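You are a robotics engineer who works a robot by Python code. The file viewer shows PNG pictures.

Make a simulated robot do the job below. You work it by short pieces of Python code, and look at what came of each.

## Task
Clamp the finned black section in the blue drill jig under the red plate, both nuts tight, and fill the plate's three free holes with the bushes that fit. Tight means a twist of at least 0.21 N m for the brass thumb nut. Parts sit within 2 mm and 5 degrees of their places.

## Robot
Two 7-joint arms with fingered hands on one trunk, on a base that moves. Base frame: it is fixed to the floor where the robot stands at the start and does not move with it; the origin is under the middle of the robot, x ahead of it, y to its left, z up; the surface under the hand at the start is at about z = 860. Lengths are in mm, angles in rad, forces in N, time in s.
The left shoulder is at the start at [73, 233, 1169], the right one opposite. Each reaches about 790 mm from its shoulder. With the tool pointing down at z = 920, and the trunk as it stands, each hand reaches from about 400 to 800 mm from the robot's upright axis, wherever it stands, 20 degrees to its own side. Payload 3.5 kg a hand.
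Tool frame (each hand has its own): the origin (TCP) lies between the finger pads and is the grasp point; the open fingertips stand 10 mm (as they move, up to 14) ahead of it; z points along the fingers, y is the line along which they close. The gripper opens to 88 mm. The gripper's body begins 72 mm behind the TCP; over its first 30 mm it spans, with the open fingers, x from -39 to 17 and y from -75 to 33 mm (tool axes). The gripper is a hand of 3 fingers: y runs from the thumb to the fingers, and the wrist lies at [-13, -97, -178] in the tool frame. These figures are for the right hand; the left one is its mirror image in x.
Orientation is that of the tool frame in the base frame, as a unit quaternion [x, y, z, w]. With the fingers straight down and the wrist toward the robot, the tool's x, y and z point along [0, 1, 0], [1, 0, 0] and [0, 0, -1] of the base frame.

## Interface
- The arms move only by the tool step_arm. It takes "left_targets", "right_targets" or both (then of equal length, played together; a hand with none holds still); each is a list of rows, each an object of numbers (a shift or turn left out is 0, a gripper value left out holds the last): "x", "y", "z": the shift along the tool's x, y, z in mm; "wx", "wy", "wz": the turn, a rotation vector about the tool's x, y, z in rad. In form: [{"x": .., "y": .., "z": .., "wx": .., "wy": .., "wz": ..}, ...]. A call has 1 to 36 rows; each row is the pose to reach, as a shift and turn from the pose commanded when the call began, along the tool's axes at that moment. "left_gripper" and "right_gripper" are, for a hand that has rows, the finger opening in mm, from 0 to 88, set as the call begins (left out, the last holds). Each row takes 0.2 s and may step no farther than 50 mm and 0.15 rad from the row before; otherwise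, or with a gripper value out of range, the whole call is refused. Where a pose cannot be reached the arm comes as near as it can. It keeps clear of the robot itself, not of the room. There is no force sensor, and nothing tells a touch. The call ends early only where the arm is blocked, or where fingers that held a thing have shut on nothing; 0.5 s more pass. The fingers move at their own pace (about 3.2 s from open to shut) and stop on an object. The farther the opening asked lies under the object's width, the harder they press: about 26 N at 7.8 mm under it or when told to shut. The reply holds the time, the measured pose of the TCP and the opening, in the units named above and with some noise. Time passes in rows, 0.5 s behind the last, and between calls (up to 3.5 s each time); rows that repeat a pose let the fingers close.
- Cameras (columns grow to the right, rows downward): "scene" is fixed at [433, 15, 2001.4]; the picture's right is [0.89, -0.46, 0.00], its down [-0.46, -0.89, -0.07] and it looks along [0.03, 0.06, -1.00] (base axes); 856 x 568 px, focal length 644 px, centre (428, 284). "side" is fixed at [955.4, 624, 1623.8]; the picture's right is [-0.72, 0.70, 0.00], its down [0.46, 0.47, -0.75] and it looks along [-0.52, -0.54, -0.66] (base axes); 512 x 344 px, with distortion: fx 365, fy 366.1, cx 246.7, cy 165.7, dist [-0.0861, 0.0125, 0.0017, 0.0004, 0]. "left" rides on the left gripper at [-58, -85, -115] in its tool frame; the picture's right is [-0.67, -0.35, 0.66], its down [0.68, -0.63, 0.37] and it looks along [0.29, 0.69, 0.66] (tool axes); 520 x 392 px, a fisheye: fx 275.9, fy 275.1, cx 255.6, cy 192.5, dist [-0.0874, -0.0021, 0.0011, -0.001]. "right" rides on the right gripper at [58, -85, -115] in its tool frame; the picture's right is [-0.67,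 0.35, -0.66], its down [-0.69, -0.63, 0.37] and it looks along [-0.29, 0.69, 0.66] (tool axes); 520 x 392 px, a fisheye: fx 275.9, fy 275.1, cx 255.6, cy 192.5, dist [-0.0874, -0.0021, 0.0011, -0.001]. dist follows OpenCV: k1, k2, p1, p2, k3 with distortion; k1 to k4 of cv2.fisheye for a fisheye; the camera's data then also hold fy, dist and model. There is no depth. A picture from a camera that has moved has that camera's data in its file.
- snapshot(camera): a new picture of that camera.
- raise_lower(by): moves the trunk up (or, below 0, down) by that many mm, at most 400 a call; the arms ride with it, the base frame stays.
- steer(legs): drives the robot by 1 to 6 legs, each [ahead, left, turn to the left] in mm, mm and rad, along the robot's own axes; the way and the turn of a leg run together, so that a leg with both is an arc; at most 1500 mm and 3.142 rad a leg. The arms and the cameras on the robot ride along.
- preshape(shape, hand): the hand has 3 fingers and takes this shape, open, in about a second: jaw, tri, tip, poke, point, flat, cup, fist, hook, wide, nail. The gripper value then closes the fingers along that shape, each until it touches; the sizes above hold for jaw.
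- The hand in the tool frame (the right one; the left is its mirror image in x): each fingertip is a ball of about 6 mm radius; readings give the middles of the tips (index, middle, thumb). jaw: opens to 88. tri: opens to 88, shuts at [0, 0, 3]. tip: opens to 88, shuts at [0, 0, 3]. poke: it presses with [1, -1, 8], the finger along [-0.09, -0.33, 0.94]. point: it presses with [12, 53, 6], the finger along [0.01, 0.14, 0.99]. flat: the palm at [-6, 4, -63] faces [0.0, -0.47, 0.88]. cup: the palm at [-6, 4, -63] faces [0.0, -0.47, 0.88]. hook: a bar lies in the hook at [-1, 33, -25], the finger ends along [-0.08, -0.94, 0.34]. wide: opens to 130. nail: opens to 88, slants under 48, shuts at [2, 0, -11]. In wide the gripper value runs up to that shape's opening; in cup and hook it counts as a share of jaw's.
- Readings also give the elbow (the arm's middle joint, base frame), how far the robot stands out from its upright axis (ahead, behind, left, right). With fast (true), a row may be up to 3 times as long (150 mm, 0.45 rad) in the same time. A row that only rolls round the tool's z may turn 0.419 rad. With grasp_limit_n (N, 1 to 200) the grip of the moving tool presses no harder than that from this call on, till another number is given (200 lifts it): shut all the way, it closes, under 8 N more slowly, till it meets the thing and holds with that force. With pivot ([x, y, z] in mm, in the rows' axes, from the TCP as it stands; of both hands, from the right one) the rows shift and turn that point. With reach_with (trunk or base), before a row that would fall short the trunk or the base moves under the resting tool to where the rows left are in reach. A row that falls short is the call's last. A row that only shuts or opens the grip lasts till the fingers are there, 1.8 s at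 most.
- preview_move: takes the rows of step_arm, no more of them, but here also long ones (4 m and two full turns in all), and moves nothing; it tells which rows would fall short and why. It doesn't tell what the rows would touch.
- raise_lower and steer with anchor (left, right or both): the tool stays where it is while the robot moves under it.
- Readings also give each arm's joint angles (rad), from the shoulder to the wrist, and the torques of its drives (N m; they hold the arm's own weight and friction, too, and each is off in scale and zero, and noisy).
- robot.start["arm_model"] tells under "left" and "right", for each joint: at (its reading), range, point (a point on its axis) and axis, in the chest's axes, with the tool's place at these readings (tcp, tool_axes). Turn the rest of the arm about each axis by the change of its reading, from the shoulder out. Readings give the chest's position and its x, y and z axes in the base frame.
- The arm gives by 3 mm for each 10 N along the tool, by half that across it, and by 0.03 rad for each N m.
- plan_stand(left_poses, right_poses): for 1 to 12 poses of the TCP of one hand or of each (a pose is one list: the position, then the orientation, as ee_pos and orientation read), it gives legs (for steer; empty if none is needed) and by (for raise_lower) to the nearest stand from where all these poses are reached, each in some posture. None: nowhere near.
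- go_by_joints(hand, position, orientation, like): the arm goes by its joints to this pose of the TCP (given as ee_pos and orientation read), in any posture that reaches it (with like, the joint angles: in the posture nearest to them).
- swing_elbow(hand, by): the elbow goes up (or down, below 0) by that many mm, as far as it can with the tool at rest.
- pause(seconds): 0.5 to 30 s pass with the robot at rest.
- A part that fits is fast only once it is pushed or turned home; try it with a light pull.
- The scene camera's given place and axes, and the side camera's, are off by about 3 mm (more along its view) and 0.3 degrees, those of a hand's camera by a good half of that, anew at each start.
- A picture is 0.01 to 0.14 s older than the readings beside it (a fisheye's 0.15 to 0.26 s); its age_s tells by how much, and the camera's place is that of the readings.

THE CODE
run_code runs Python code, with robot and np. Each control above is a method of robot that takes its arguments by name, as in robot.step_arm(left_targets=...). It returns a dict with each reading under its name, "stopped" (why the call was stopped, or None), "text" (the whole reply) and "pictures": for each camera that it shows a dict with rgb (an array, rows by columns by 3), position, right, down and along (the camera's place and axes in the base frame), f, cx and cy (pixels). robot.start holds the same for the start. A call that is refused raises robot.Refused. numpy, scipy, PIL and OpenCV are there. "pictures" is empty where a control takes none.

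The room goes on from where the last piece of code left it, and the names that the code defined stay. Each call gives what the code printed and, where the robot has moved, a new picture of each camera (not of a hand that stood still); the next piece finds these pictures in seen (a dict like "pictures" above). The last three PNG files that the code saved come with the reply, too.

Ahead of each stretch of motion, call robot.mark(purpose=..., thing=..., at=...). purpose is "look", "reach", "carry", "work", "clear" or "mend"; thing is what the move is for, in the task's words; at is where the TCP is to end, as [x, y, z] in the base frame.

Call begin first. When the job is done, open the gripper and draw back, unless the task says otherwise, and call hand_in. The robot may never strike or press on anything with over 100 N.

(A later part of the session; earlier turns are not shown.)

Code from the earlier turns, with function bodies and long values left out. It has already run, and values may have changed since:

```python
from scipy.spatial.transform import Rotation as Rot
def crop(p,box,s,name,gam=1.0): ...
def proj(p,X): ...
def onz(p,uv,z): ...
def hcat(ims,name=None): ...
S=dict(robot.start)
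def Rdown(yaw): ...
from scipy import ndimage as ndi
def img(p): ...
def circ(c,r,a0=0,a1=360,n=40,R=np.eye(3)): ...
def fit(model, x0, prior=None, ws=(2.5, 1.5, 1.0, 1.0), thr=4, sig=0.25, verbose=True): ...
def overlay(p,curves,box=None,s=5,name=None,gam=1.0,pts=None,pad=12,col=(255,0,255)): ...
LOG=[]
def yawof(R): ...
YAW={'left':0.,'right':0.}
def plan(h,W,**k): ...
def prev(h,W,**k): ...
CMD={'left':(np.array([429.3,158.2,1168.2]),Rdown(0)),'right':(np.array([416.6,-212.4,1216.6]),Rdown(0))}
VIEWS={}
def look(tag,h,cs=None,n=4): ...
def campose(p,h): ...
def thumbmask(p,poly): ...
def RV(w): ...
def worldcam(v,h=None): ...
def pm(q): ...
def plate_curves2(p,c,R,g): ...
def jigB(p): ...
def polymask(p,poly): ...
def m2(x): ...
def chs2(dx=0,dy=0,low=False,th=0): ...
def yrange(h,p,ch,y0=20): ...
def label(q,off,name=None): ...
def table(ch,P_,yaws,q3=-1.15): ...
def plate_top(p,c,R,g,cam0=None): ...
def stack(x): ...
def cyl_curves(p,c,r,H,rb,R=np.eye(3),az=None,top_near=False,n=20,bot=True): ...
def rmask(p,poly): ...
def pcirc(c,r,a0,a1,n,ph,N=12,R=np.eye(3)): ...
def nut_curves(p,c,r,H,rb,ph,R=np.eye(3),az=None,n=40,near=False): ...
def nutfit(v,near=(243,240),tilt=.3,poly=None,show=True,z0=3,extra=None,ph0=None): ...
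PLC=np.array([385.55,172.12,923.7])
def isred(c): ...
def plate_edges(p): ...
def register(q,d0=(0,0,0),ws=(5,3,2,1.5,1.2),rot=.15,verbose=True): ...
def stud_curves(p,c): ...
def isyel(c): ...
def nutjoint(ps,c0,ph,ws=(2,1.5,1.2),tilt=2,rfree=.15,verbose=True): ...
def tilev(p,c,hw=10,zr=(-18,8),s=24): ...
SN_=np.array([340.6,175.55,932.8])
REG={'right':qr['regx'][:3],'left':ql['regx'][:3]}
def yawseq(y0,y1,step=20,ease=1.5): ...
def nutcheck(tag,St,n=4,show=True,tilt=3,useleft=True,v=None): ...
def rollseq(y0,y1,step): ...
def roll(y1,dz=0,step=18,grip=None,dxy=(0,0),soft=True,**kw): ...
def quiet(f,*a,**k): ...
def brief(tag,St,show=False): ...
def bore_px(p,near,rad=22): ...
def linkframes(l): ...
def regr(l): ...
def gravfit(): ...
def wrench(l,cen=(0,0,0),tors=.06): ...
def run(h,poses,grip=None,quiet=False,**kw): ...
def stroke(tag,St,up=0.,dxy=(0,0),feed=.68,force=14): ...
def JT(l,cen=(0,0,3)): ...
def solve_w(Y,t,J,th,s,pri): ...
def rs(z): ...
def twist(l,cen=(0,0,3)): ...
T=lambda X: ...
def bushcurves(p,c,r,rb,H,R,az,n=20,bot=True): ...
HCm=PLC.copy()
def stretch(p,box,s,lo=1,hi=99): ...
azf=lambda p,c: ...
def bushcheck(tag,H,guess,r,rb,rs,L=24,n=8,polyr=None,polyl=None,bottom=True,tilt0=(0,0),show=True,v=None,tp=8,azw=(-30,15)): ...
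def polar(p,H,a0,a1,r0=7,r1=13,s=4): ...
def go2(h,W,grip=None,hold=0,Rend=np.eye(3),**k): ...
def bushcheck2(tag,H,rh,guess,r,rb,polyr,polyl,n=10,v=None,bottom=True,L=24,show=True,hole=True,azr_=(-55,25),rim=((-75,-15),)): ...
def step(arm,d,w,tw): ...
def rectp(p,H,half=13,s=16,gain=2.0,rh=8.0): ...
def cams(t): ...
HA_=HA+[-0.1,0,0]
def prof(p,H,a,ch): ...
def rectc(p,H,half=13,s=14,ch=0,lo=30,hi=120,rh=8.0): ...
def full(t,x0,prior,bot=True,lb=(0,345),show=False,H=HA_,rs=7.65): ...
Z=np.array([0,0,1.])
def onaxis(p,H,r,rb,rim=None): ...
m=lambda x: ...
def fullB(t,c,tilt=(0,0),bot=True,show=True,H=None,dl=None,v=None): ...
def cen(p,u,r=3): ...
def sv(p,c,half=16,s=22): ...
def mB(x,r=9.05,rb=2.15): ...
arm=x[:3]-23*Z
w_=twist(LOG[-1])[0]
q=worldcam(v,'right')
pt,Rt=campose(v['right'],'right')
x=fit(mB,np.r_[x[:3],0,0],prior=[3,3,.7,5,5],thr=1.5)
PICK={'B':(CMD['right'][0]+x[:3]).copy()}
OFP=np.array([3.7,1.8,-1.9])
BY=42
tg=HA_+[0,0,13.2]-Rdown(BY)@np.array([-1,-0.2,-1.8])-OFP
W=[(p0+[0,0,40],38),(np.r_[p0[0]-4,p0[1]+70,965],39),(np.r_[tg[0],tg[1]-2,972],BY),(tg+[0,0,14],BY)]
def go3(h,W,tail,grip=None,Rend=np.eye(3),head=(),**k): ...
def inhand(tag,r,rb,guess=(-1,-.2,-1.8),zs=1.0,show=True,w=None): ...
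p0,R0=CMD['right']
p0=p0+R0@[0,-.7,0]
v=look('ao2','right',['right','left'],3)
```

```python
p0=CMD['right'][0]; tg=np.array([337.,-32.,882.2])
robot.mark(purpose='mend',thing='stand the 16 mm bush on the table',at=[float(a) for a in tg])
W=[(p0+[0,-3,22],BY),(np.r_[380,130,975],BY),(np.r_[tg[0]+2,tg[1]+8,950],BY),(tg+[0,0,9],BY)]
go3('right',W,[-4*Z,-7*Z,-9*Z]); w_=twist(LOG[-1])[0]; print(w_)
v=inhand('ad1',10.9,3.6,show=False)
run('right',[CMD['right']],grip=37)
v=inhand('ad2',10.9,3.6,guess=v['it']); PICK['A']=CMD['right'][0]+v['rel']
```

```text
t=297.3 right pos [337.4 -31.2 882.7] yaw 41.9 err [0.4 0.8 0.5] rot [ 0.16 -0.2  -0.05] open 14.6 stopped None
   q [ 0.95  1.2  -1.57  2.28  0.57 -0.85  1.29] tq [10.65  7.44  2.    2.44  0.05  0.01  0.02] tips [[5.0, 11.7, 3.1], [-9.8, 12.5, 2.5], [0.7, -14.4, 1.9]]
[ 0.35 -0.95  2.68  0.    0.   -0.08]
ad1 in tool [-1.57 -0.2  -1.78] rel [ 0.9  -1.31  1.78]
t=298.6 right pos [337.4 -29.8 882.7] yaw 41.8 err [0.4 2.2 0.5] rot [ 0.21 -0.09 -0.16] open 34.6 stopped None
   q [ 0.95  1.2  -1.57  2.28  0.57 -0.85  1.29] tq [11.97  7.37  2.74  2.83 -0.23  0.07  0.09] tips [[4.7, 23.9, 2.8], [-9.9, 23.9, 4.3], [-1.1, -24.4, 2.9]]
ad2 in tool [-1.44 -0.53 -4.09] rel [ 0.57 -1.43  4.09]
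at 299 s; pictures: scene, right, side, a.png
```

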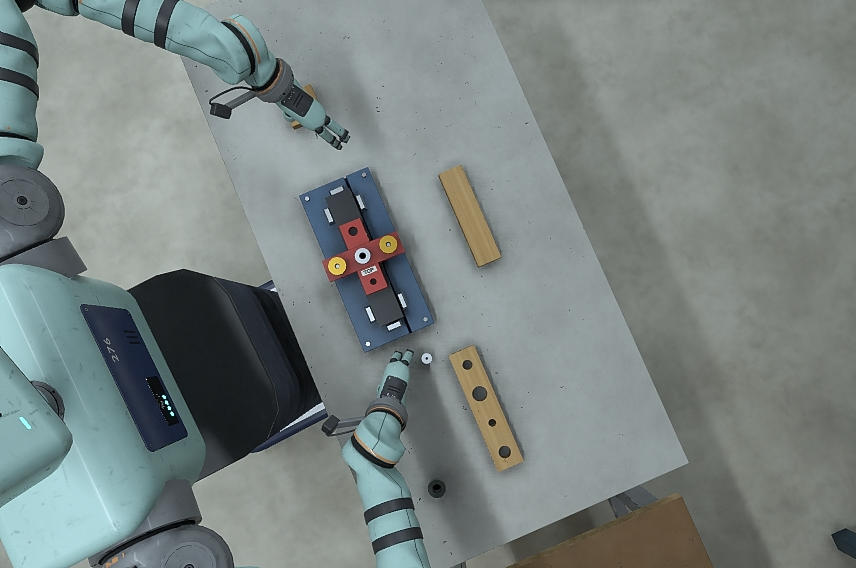

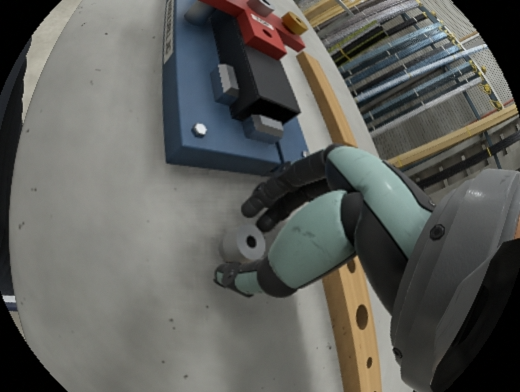

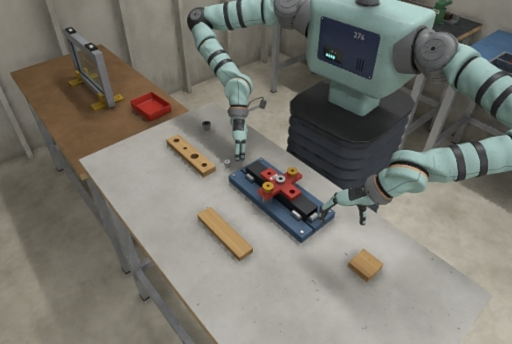

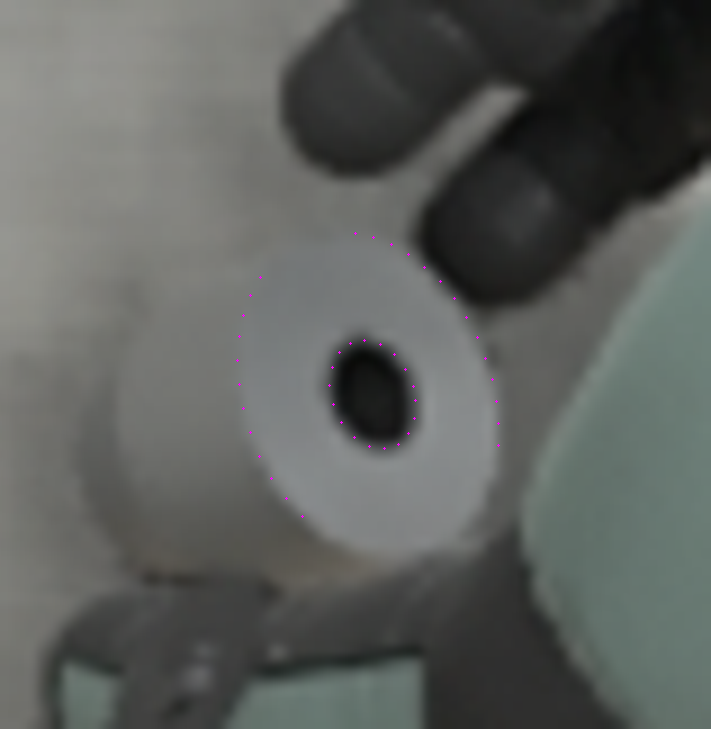

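```python
BY=50
tg=HCm+[0,-.5,13.2]-Rdown(BY)@np.array([-1,-0.2,-1.8])-np.array([4.0,2.2,-2.0])
p0=CMD['right'][0]
robot.mark(purpose='mend',thing='take the 20 mm bush out of the red plate',at=[float(a) for a in tg])
W=[(p0+[0,0,40],42),(np.r_[p0[0]+15,p0[1]+60,962],44),(np.r_[tg[0],tg[1]-2,970],BY),(tg+[0,0,14],BY)]
go3('right',W,[-6*Z,-11*Z,-14*Z,-14*Z])
v=inhand('co1',13,5.7)
```

```text
t=301.5 right pos [381.5 172.4 937.7] yaw 50.0 err [0.59 2.18 0.6 ] rot [0.08 0.22 0.01] open 34.5 stopped None
   q [ 1.31  0.6  -1.52  1.98  0.99 -1.1   1.35] tq [15.97  3.86  4.25  2.   -0.35  0.1   0.1 ] tips [[4.7, 23.9, 2.8], [-9.9, 23.9, 4.3], [-1.1, -24.4, 2.9]]
co1 in tool [-0.55  0.42 -0.55] rel [ 0.69 -0.03  0.55]
at 302 s; pictures: scene, right, side, a.png
```

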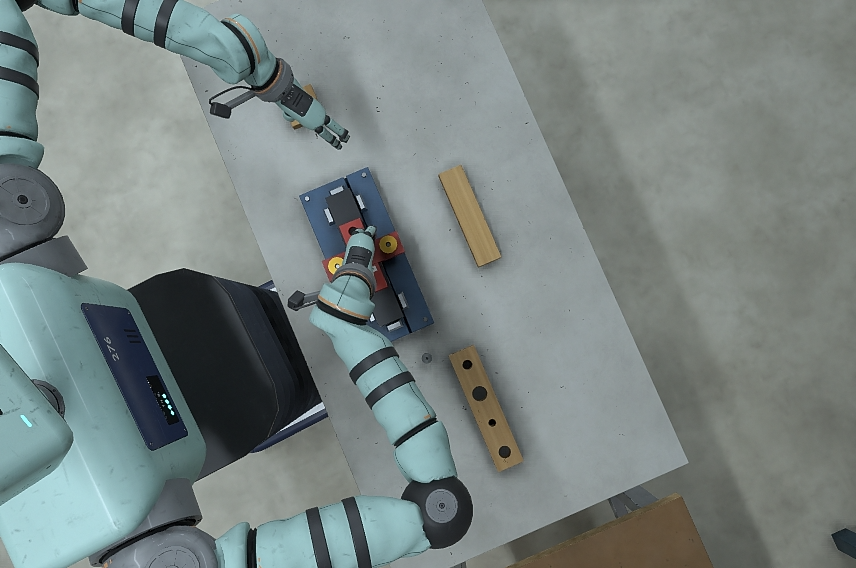

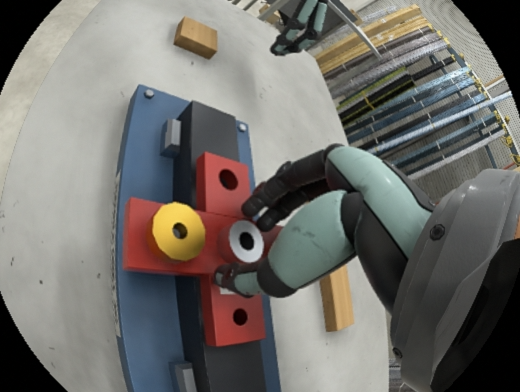

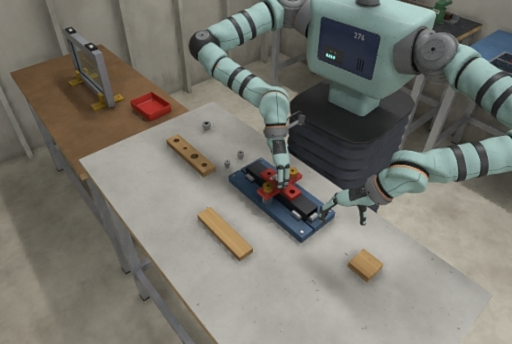

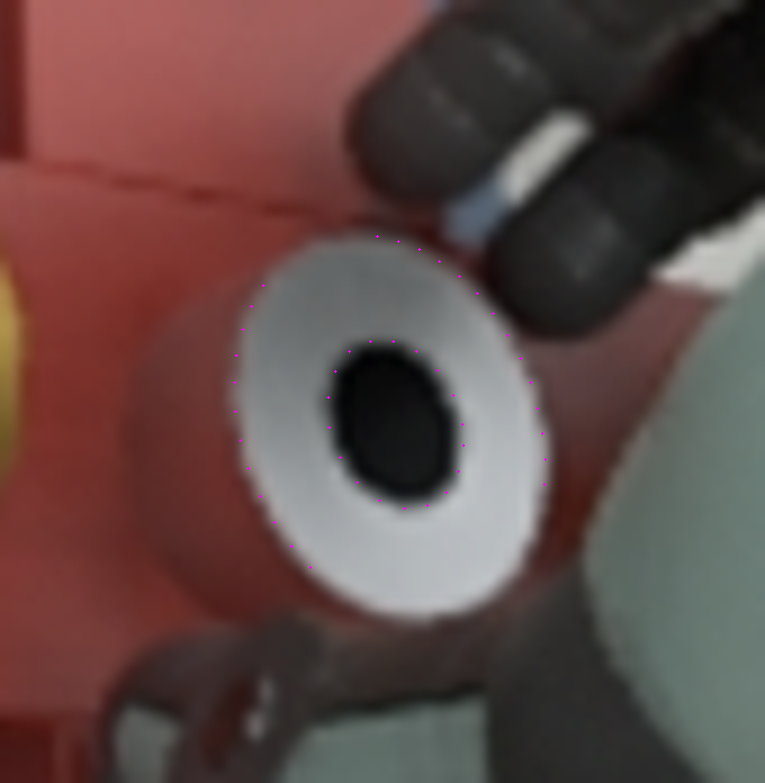

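```python
p0,R0=CMD['right']; p0=p0-0.6*Z
run('right',[(p0,R0)],grip=0,grasp_limit_n=9)
assert 14<S['right_opening']<23
tg=np.array([378.,-98.,882.5])
robot.mark(purpose='mend',thing='stand the 20 mm bush on the table',at=[float(a) for a in tg])
W=[(p0+[0,0,36],BY),(np.r_[380,90,970],48),(np.r_[tg[0],tg[1]+6,945],44),(tg+[0,0,9],44)]
go3('right',W,[-4*Z,-7*Z,-9*Z],head=[2*Z,5*Z,9*Z,15*Z],ease=1.5); w_=twist(LOG[-1])[0]; print(w_)
v=inhand('cd1',13,5.7,show=True)
```

```text
t=302.9 right pos [381.  172.1 936.4] yaw 50.0 err [ 0.09  1.88 -0.1 ] rot [0.23 0.28 0.01] open 18.1 stopped None
   q [ 1.31  0.6  -1.52  1.98  0.98 -1.1   1.35] tq [16.3   4.6   4.03  1.46 -0.35 -0.17  0.09] tips [[4.8, 14.7, 3.7], [-10.0, 15.9, 2.4], [1.0, -15.0, 2.4]]
t=307.6 right pos [378.1 -96.9 881.5] yaw 43.9 err [ 0.1  1.1 -1. ] rot [ 0.11 -0.04 -0.05] open 18.7 stopped None
   q [ 1.    1.34 -1.59  2.11  0.76 -0.5   0.88] tq [12.04  7.77  2.7   1.6  -0.11  0.19  0.09] tips [[4.6, 13.0, 2.7], [-10.2, 15.0, 2.9], [0.6, -15.7, 2.1]]
[ 0.08  1.9   3.44 -0.    0.   -0.  ]
cd1 in tool [-1.91  1.05 -2.06] rel [ 2.08 -0.64  2.06]
at 308 s; pictures: scene, right, side, a.png
```

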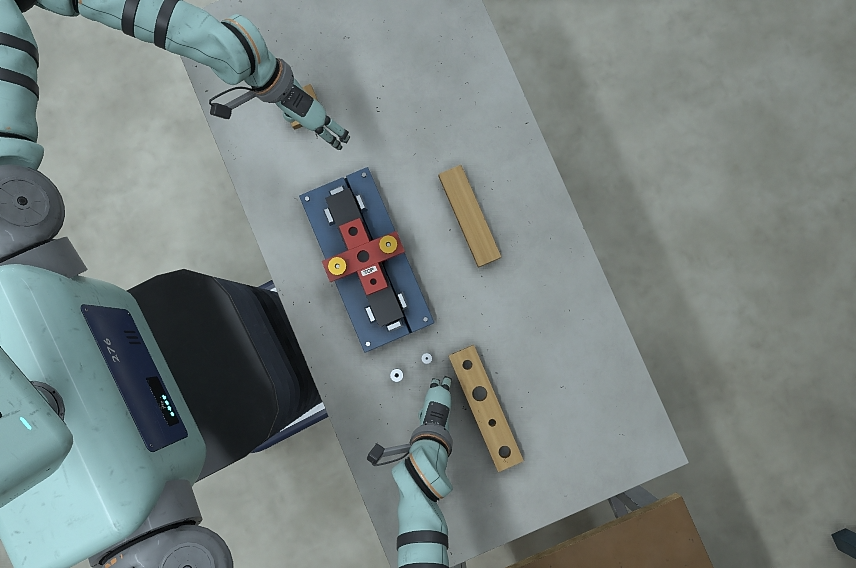

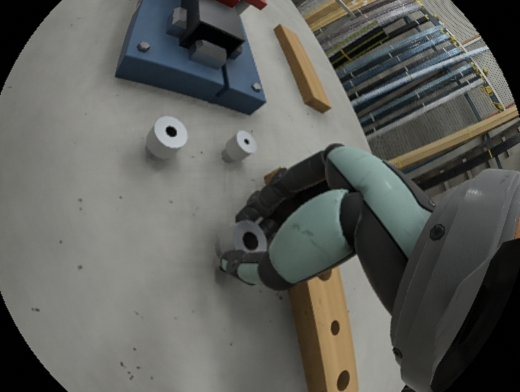

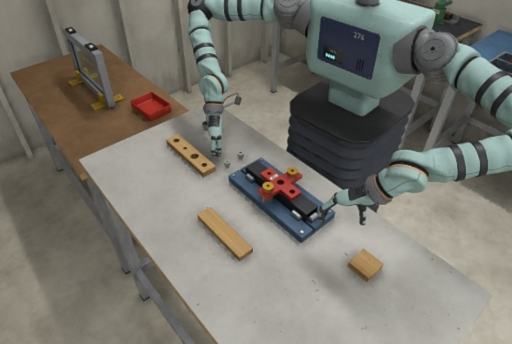

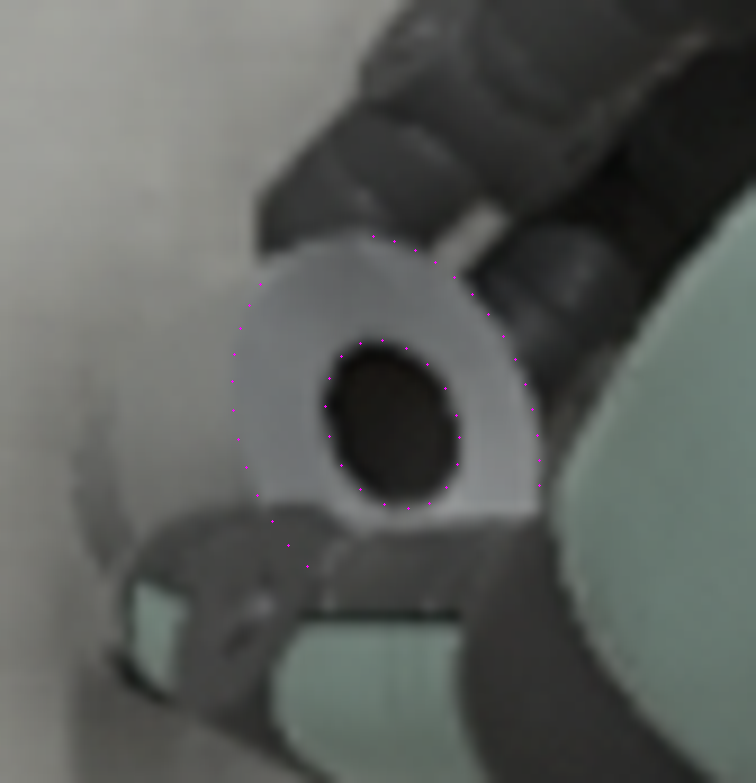

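```python
for t in ('f0','f3','f5','ft0','g0','g3','g6','gt0','gt4'):
    w=VIEWS[t]; print(t,w['cmd'][0],round(yawof(w['cmd'][1])),w['nt'],w['tcp']-w['cmd'][0],round(w['hax'],1))
run('right',[CMD['right']],grip=40)
v=inhand('cd2',13,5.7,guess=v['it'],show=False); PICK['C']=CMD['right'][0]+v['rel']
p0=CMD['right'][0]; tg=VIEWS['gt0']['cmd'][0].copy(); NY=10
robot.mark(purpose='mend',thing='undo the near brass thumb nut',at=[float(a) for a in tg])
W=[(p0+[0,0,40],44),(np.r_[p0[0]-8,p0[1]+70,958],36),(np.r_[tg[0],tg[1]-2,972],NY),(tg+[0,0,16],NY)]
prev('right',W+[(tg,NY)])
go3('right',W,[-7*Z,-13*Z,-16*Z,-16*Z])
v=brief('u0',SN_,True)
```

```text
f0 [429.23 167.96 942.69] -175 [-0.55 -0.51 -2.66] [ 3.01  0.5  -1.31] 20.4
f3 [429.23 167.96 940.23] -175 [-0.35 -0.19 -2.27] [ 3.31  0.71 -0.6 ] 18.2
f5 [429.23 167.96 938.83] -175 [-1.4  -0.31 -3.9 ] [ 3.29 -0.35 -2.31] 16.7
ft0 [429.23 167.96 938.43] 70 [ 0.38  2.6  -2.2 ] [ 2.96 -1.55 -1.14] 15.8
g0 [336.89 174.68 941.89] -165 [ 0.64  0.1  -3.37] [ 3.65  1.52 -1.08] 20.5
g3 [336.89 174.08 940.45] -165 [-0.21 -0.12 -3.52] [ 3.65  1.26 -1.76] 18.5
g6 [336.89 174.08 938.41] -165 [ 0.27 -0.25 -4.13] [ 3.4   1.69 -2.31] 16.5
gt0 [336.89 174.08 938.45] 90 [ 0.69  1.3  -4.38] [ 4.42  0.18 -3.12] 16.0
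gt4 [336.77 173.91 938.45] 45 [ 1.39  0.42 -3.43] [ 4.54  0.37 -2.28] 15.9
t=309.1 right pos [378.1 -96.8 881.2] yaw 43.9 err [ 0.1  1.2 -1.3] rot [ 0.15  0.06 -0.05] open 39.2 stopped None
   q [ 1.    1.34 -1.59  2.11  0.76 -0.5   0.88] tq [11.73  8.99  3.09  1.53 -0.07  0.19  0.07] tips [[4.8, 26.4, 3.7], [-10.4, 25.5, 1.9], [-0.3, -26.2, 2.8]]
cd2 in tool [-1.71  0.41 -2.81] rel [ 1.48 -0.95  2.81]
11 rows: every row is in reach
t=313.1 right pos [336.4 176.6 938. ] yaw 10.1 err [-0.49  2.52 -0.45] rot [0.   0.   0.14] open 39.5 stopped None
   q [ 1.25  0.36 -1.51  2.07  1.19 -2.02  2.46] tq [14.06  2.39  3.66  2.26 -0.49 -0.32  0.1 ] tips [[4.8, 26.4, 3.7], [-10.4, 25.5, 1.9], [-0.6, -26.6, 3.3]]
u0 t 313.1 h 16.37 / 15.61 phase 5.4 yaw 10.3 nut in tool [-0.37  1.11 -3.5 ] tilt [ 0.59 -1.41] open 39.5 q [ 1.25  0.36 -1.51  2.07  1.19 -2.02  2.46]
at 313 s; pictures: scene, right, side, a.png
```

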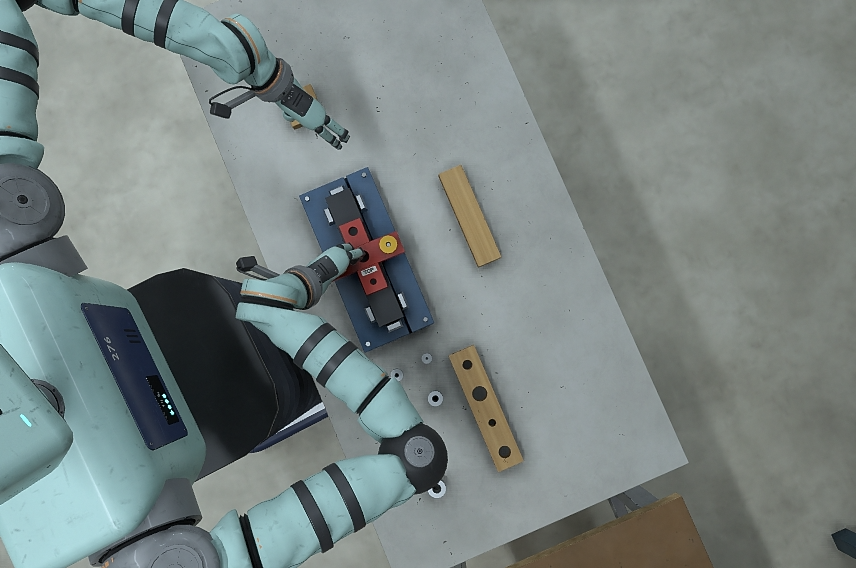

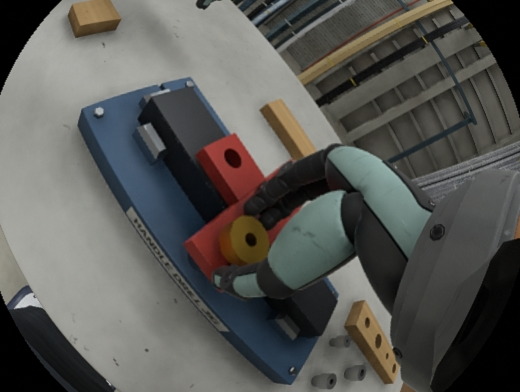

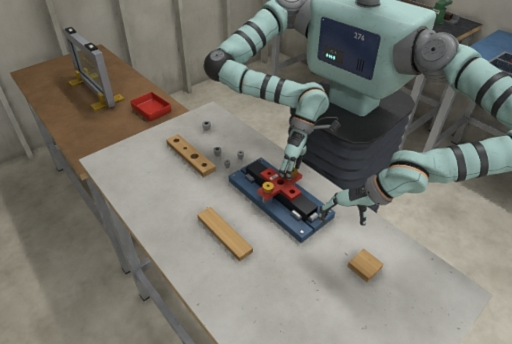

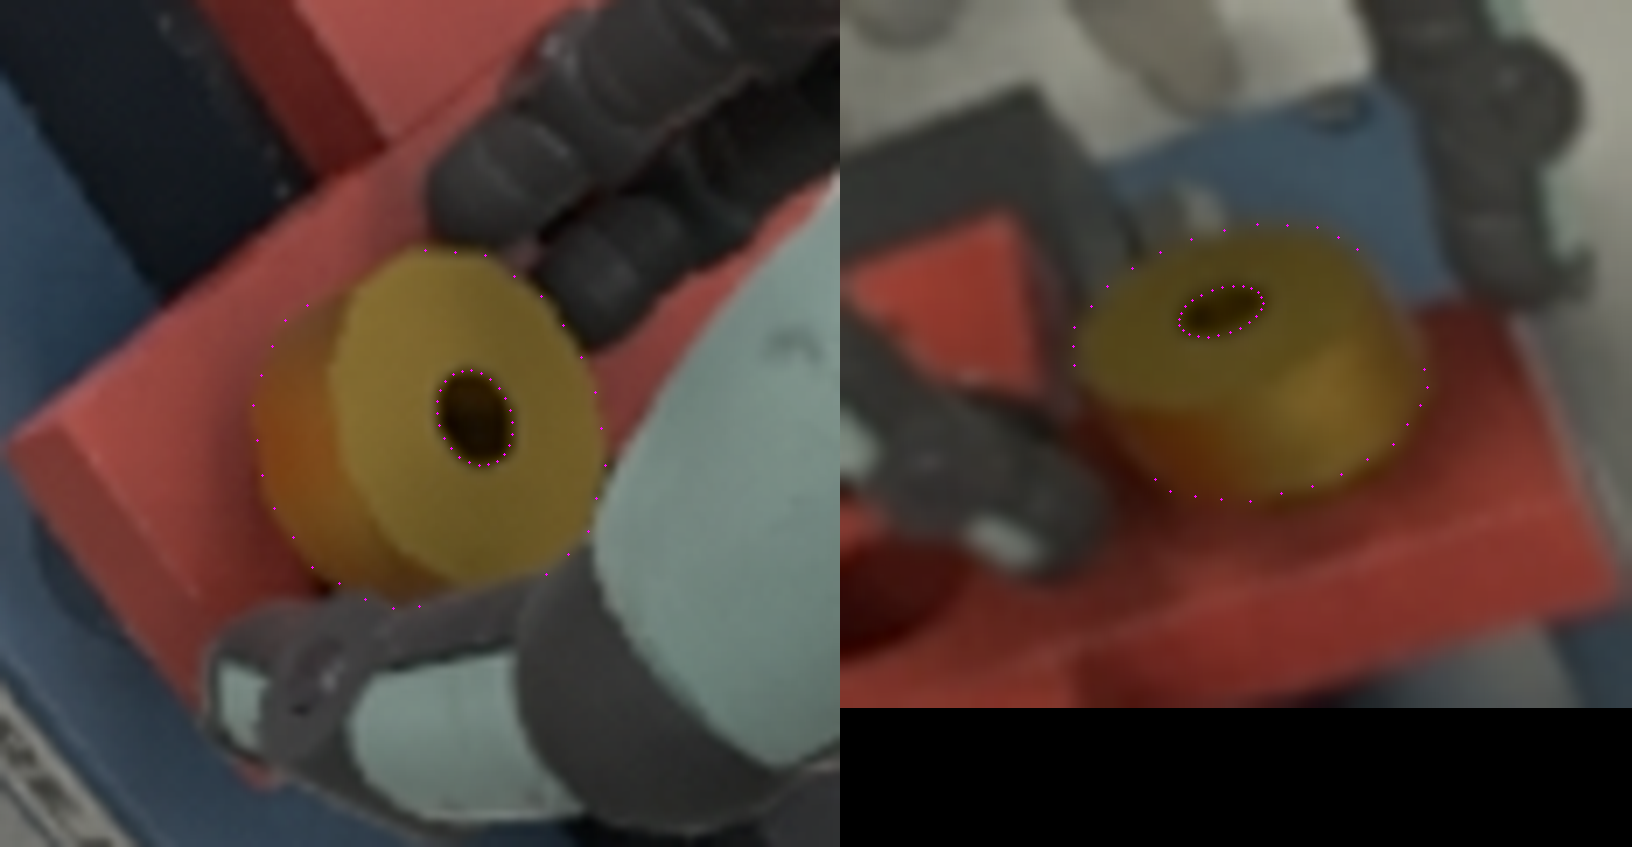

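```python
run('right',[CMD['right']],grip=0,grasp_limit_n=200)
roll(42,0.1,step=6); print(twist(LOG[-1]))
v=brief('u1',SN_,True)
label(v['qr'],np.array([0,0,0])).save('b.png')
```

```text
t=314.8 right pos [336.2 176.8 937.8] yaw 10.1 err [-0.69  2.72 -0.65] rot [0.   0.   0.14] open 17.7 stopped None
   q [ 1.25  0.36 -1.51  2.07  1.19 -2.02  2.47] tq [15.98  1.98  4.36  2.57 -0.92 -0.34  0.12] tips [[11.2, 13.7, 2.5], [-10.0, 14.5, 3.2], [0.4, -15.9, 2.1]]
t=317.1 right pos [337.  178.7 937.4] yaw 42.1 err [ 0.11  4.62 -1.15] rot [ 0.16 -0.2   0.1 ] open 17.9 stopped None
   q [ 1.28  0.54 -1.54  2.12  0.93 -1.4   1.71] tq [15.89  7.75  3.99  0.82 -0.81 -1.33 -0.14] tips [[1.0, 16.3, 3.6], [-10.0, 14.5, 3.2], [6.3, -14.2, 2.1]]
(array([-6.31, -0.78, -2.1 ,  0.  ,  0.01, -0.09]), np.float64(0.048), 2.3)
u1 t 317.1 h 19.27 / 11.25 phase 6.5 yaw 42.1 nut in tool [-1.2  -0.32 -7.27] tilt [-0.11 -0.54] open 17.9 q [ 1.28  0.54 -1.54  2.12  0.93 -1.4   1.71]
at 317 s; pictures: scene, right, side, a.png, b.png
```

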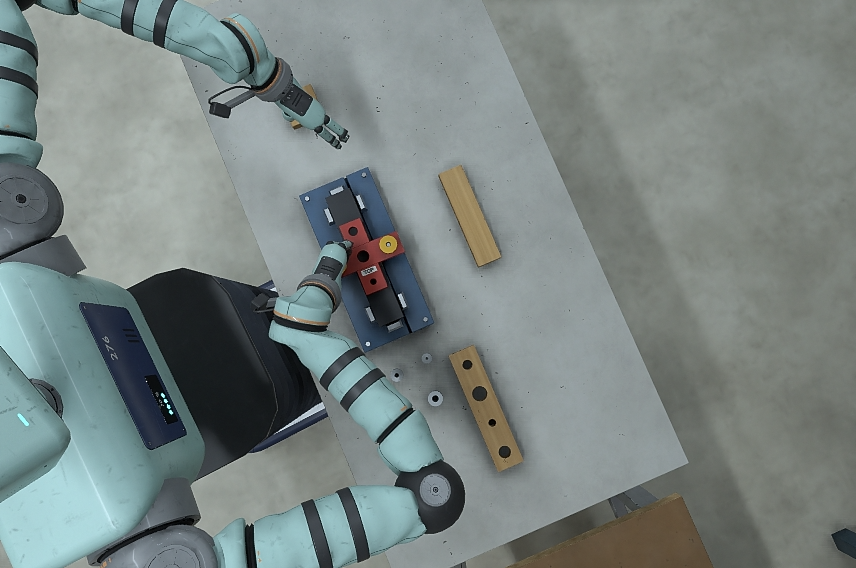

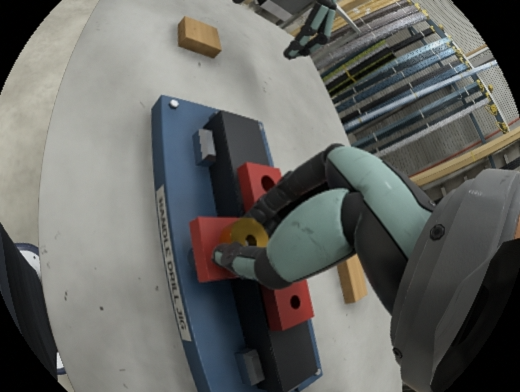

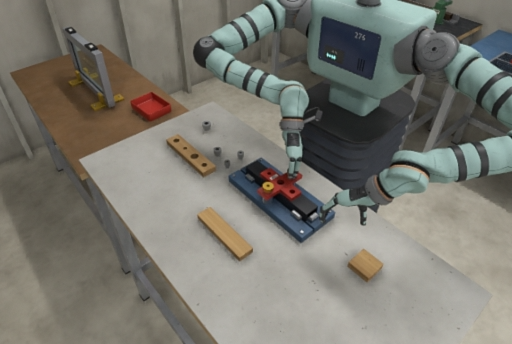

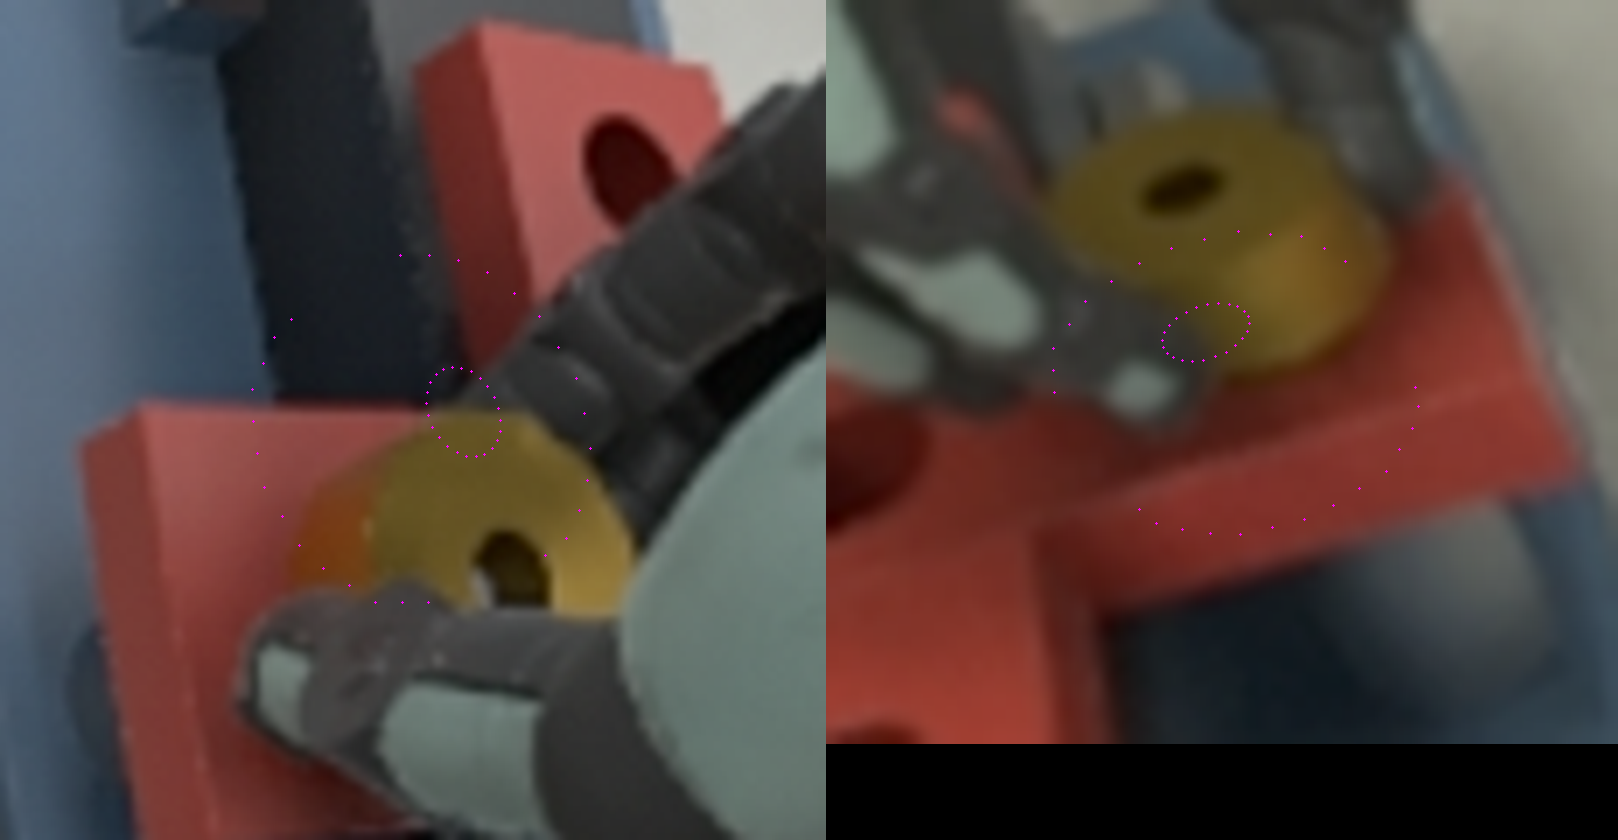

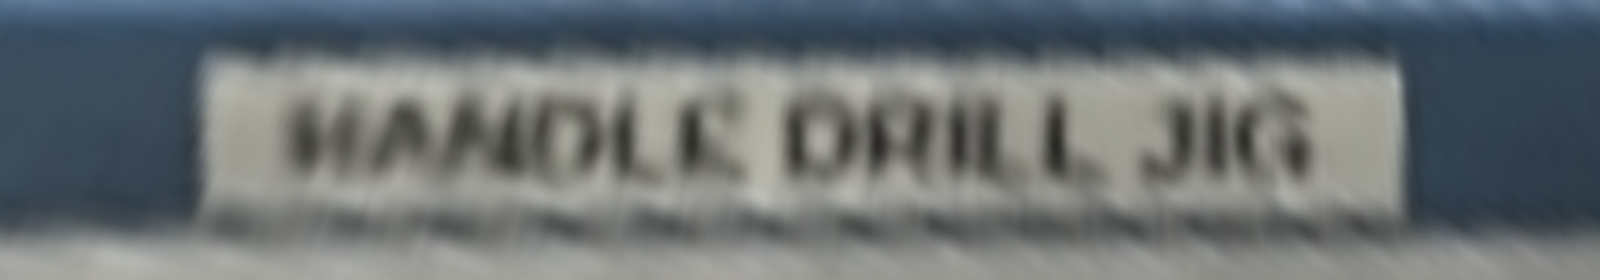

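```python
def nutstate(tag,St,h0,show=True,v=None,n=3):
    v=v or look(tag,'right',['right','left'],n)
    q0=worldcam(v,'right'); qr=register(q0,REG['right'],ws=(7,5,3,2,1.5,1.2),verbose=False); ql=register(worldcam(v,'left'),REG['left'],verbose=False)
    pt,Rt=campose(v['right'],'right'); D=RV(qr['regx'][3:]); tcp=qr['position']+D@(pt-q0['position'])
    tt=proj(q0,pt+Rt@np.array(v['S']['right_fingertips'][2])); Rt=D@Rt
    thumbmask(qr,[tt+(-12,-8),tt+(4,-14),tt+(14,-16),tt+(30,-13),(266,248),(275,225),(300,200),(520,200),(520,392),(400,392),(290,302),(240,306),tt+(-12,14)])
    res_=[]
    for ph in (0,10,20):
        c0=np.r_[St[:2],PLC[2]+h0]; az=[azf(p,c0) for p in (qr,ql)]
        m=lambda x:sum([nut_curves(p,x[:3],15,11.05,4.1,x[3],R=RV([x[4],x[5],0]),az=a) for p,a in zip((qr,ql),az)],[])
        x=fit(m,np.r_[c0,ph,0,0],prior=[1,1,3,30,1,1],ws=(3,2,1.5,1),thr=3,verbose=False)
        e=np.concatenate([np.minimum(np.abs(((proj(p,X)-e_)*n_).sum(1)),.5)*ok+.5*~ok for (p,X),(e_,n_,ok) in zip(m(x),fit.M)]); res_.append((e.mean(),x))
    e,x=min(res_,key=lambda t:t[0])
    v.update(qr=qr,ql=ql,tcp=tcp,nut=x,hax=x[2]-PLC[2],nt=Rt.T@(x[:3]-tcp))
    print(tag,'t',v['S']['time'],'h %.2f'%v['hax'],'off',(x[:3]-St)[:2],'phase %.1f'%(x[3]%30),'yaw %.1f'%yawof(Rt),'in tool',v['nt'],'tilt',x[4:6],'res %.2f'%e,'tips x',[t[0] for t in v['S']['right_fingertips']])
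    if show: hcat([overlay(p,[X for p2,X in m(x) if p2 is p],s=s_,gam=.8,pad=pad) for p,s_,pad in ((qr,7,25),(ql,12,12))],'a.png')
    return v
nutstate('u0',SN_,16,v=VIEWS['u0'],show=False); v=nutstate('u1',SN_,16,v=VIEWS['u1'])
```

```text
u0 t 313.1 h 15.65 off [ 0.32 -0.76] phase 7.4 yaw 10.3 in tool [-1.17  1.29 -2.77] tilt [ 0.61 -1.7 ] res 0.20 tips x [4.8, -10.4, -0.6]
u1 t 317.1 h 15.98 off [ 0.06 -0.3 ] phase 7.1 yaw 42.1 in tool [-1.44 -0.48 -3.98] tilt [ 1.04 -0.69] res 0.28 tips x [1.0, -10.0, 6.3]
at 317 s; pictures: a.png
```

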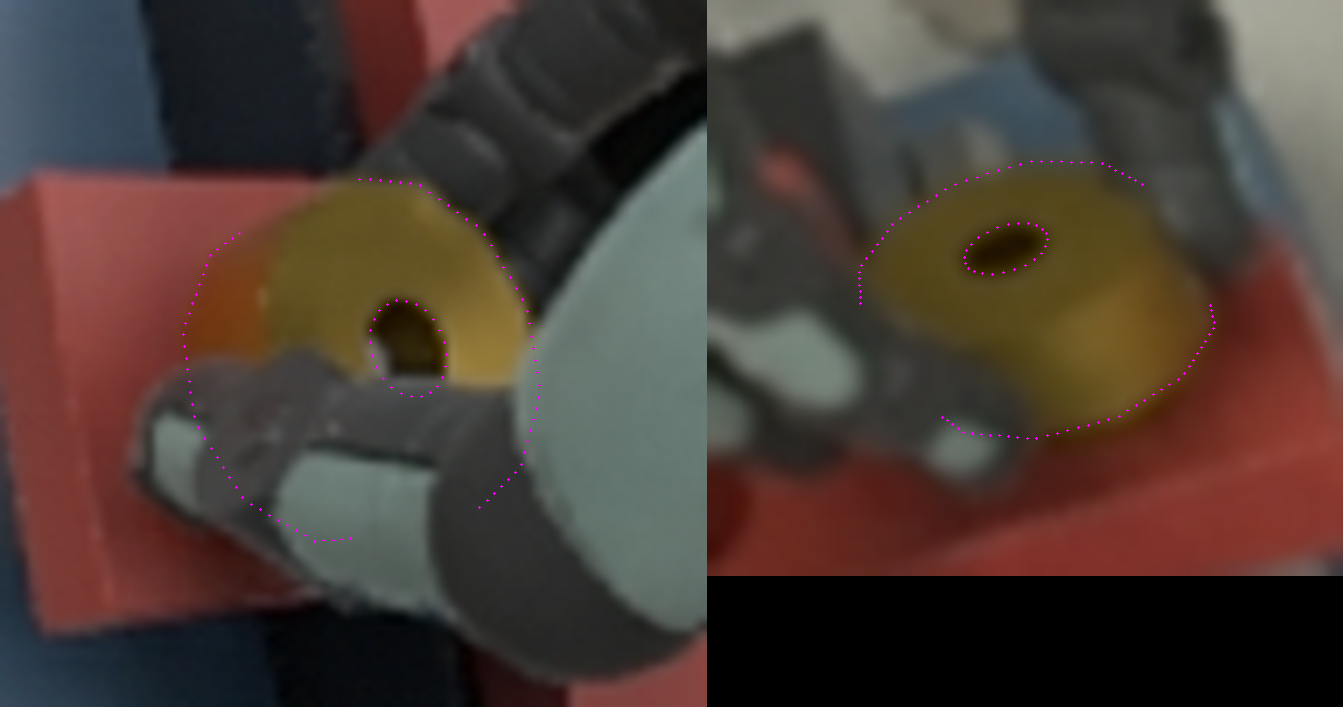

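```python
roll(56,0.05,step=6); print(twist(LOG[-1],(-1.4,-.5,3)))
v=nutstate('u2',SN_,16)
```

```text
t=318.6 right pos [329.4 179.7 938.6] yaw 56.2 err [-7.49  5.62 -0.  ] rot [0.51 0.09 0.17] open 17.8 stopped None
   q [ 1.31  0.59 -1.56  2.1   0.93 -1.12  1.38] tq [20.15 17.08  5.49 -4.47 -2.8  -4.36 -0.42] tips [[4.6, 11.0, 2.5], [-7.9, 17.5, 3.9], [-0.2, -14.0, 1.9]]
(array([-22.01,  -0.7 ,  -5.66,   0.  ,   0.01,   0.12]), np.float64(0.051), 1.2)
u2 t 318.6 h 15.78 off [ 0.08 -0.17] phase 17.5 yaw 56.4 in tool [-7.57  0.89 -3.38] tilt [ 1.48 -0.65] res 0.37 tips x [4.6, -7.9, -0.2]
at 319 s; pictures: scene, right, side, a.png
```

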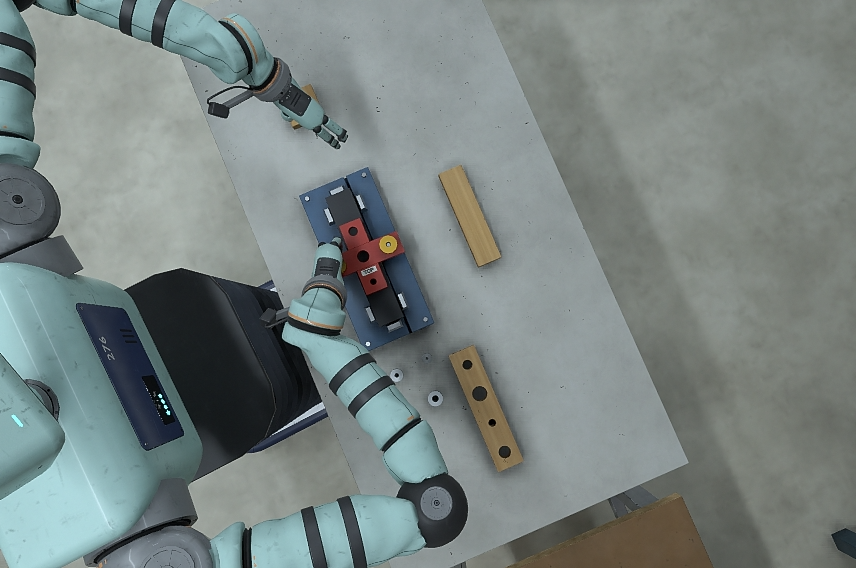

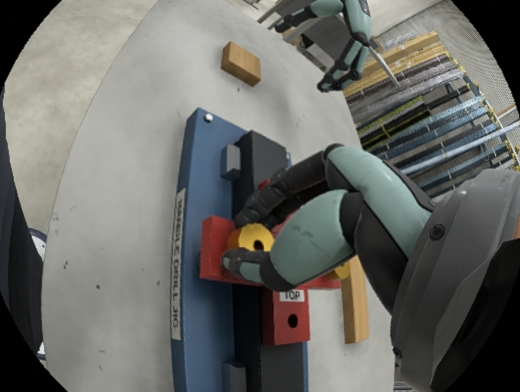

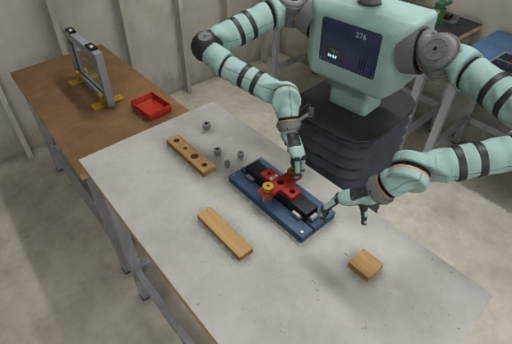

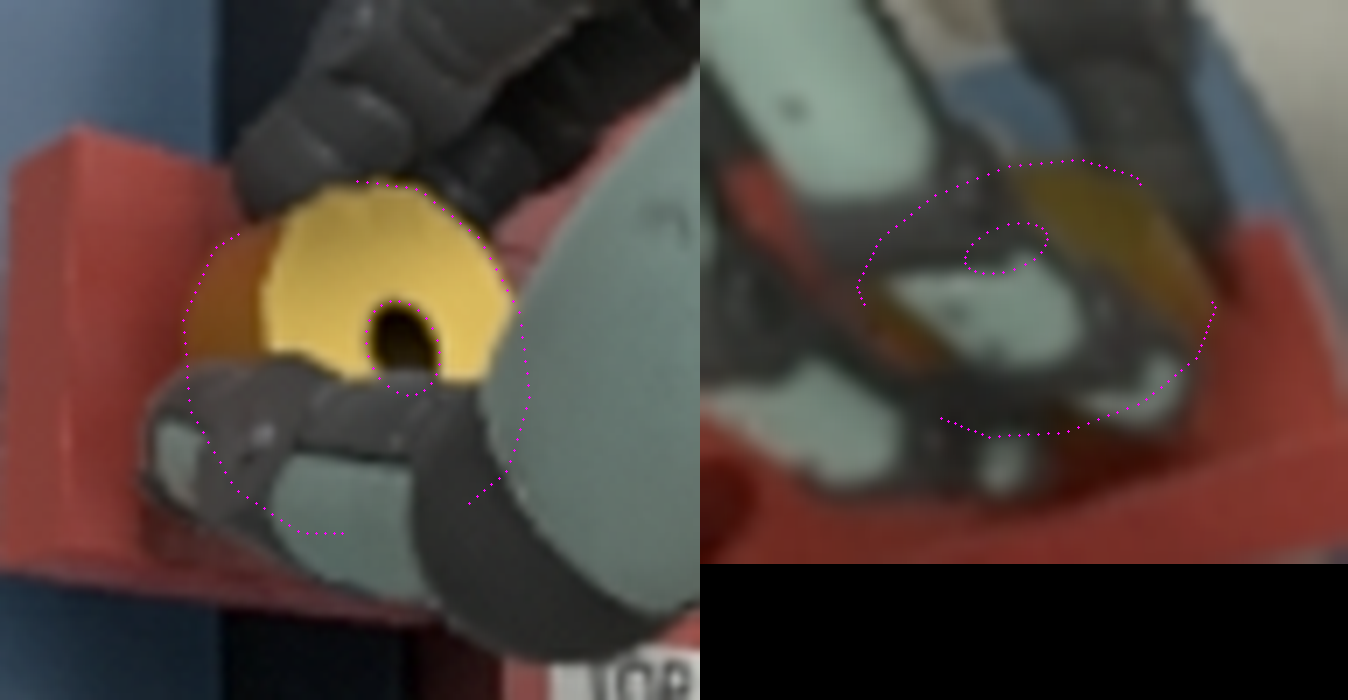

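```python
run('right',[CMD['right']],grip=37)
roll(0,0,step=22,quiet=True)
v=nutstate('u3',SN_,16,show=False)
assert np.abs(v['nt'][:2]).max()<2.6
run('right',[CMD['right']],grip=0,grasp_limit_n=14)
roll(30,0.1,step=12,quiet=True); print(twist(LOG[-1]),S['right_fingertips'])
v=nutstate('u4',SN_,16)
```

```text
t=320.1 right pos [337.9 177.6 939.1] yaw 56.0 err [1.01 3.52 0.5 ] rot [ 0.3  -0.21  0.03] open 37.7 stopped None
   q [ 1.31  0.6  -1.56  2.09  0.94 -1.13  1.37] tq [15.28  4.26  3.73  1.69 -0.27  0.1   0.1 ] tips [[4.5, 25.2, 3.1], [-8.3, 23.6, 3.6], [0.2, -25.7, 2.2]]
u3 t 321.6 h 15.76 off [ 0.22 -0.7 ] phase 18.7 yaw 0.7 in tool [-0.76  0.74 -2.01] tilt [ 0.81 -1.43] res 0.20 tips x [4.5, -9.1, 0.2]
t=322.9 right pos [337.5 177.4 939. ] yaw 0.0 err [0.61 3.32 0.4 ] rot [0.24 0.08 0.  ] open 23.2 stopped None
   q [ 1.26  0.31 -1.5   2.03  1.32 -2.2   2.71] tq [14.43  0.89  3.45  2.46 -0.39 -0.43  0.11] tips [[4.9, 16.9, 3.1], [-8.7, 16.1, 3.0], [0.2, -18.4, 2.1]]
(array([ 7.54,  0.61,  0.54,  0.02,  0.01, -0.33]), np.float64(0.048), 2.9) [[5.5, 16.9, 4.2], [-9.3, 13.3, 3.6], [3.5, -16.9, 1.6]]
u4 t 324.3 h 16.04 off [-0.06 -0.46] phase 18.2 yaw 29.2 in tool [ 2.63 -0.25 -3.38] tilt [ 0.88 -1.  ] res 0.25 tips x [5.5, -9.3, 3.5]
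at 324 s; pictures: scene, right, side, a.png
```

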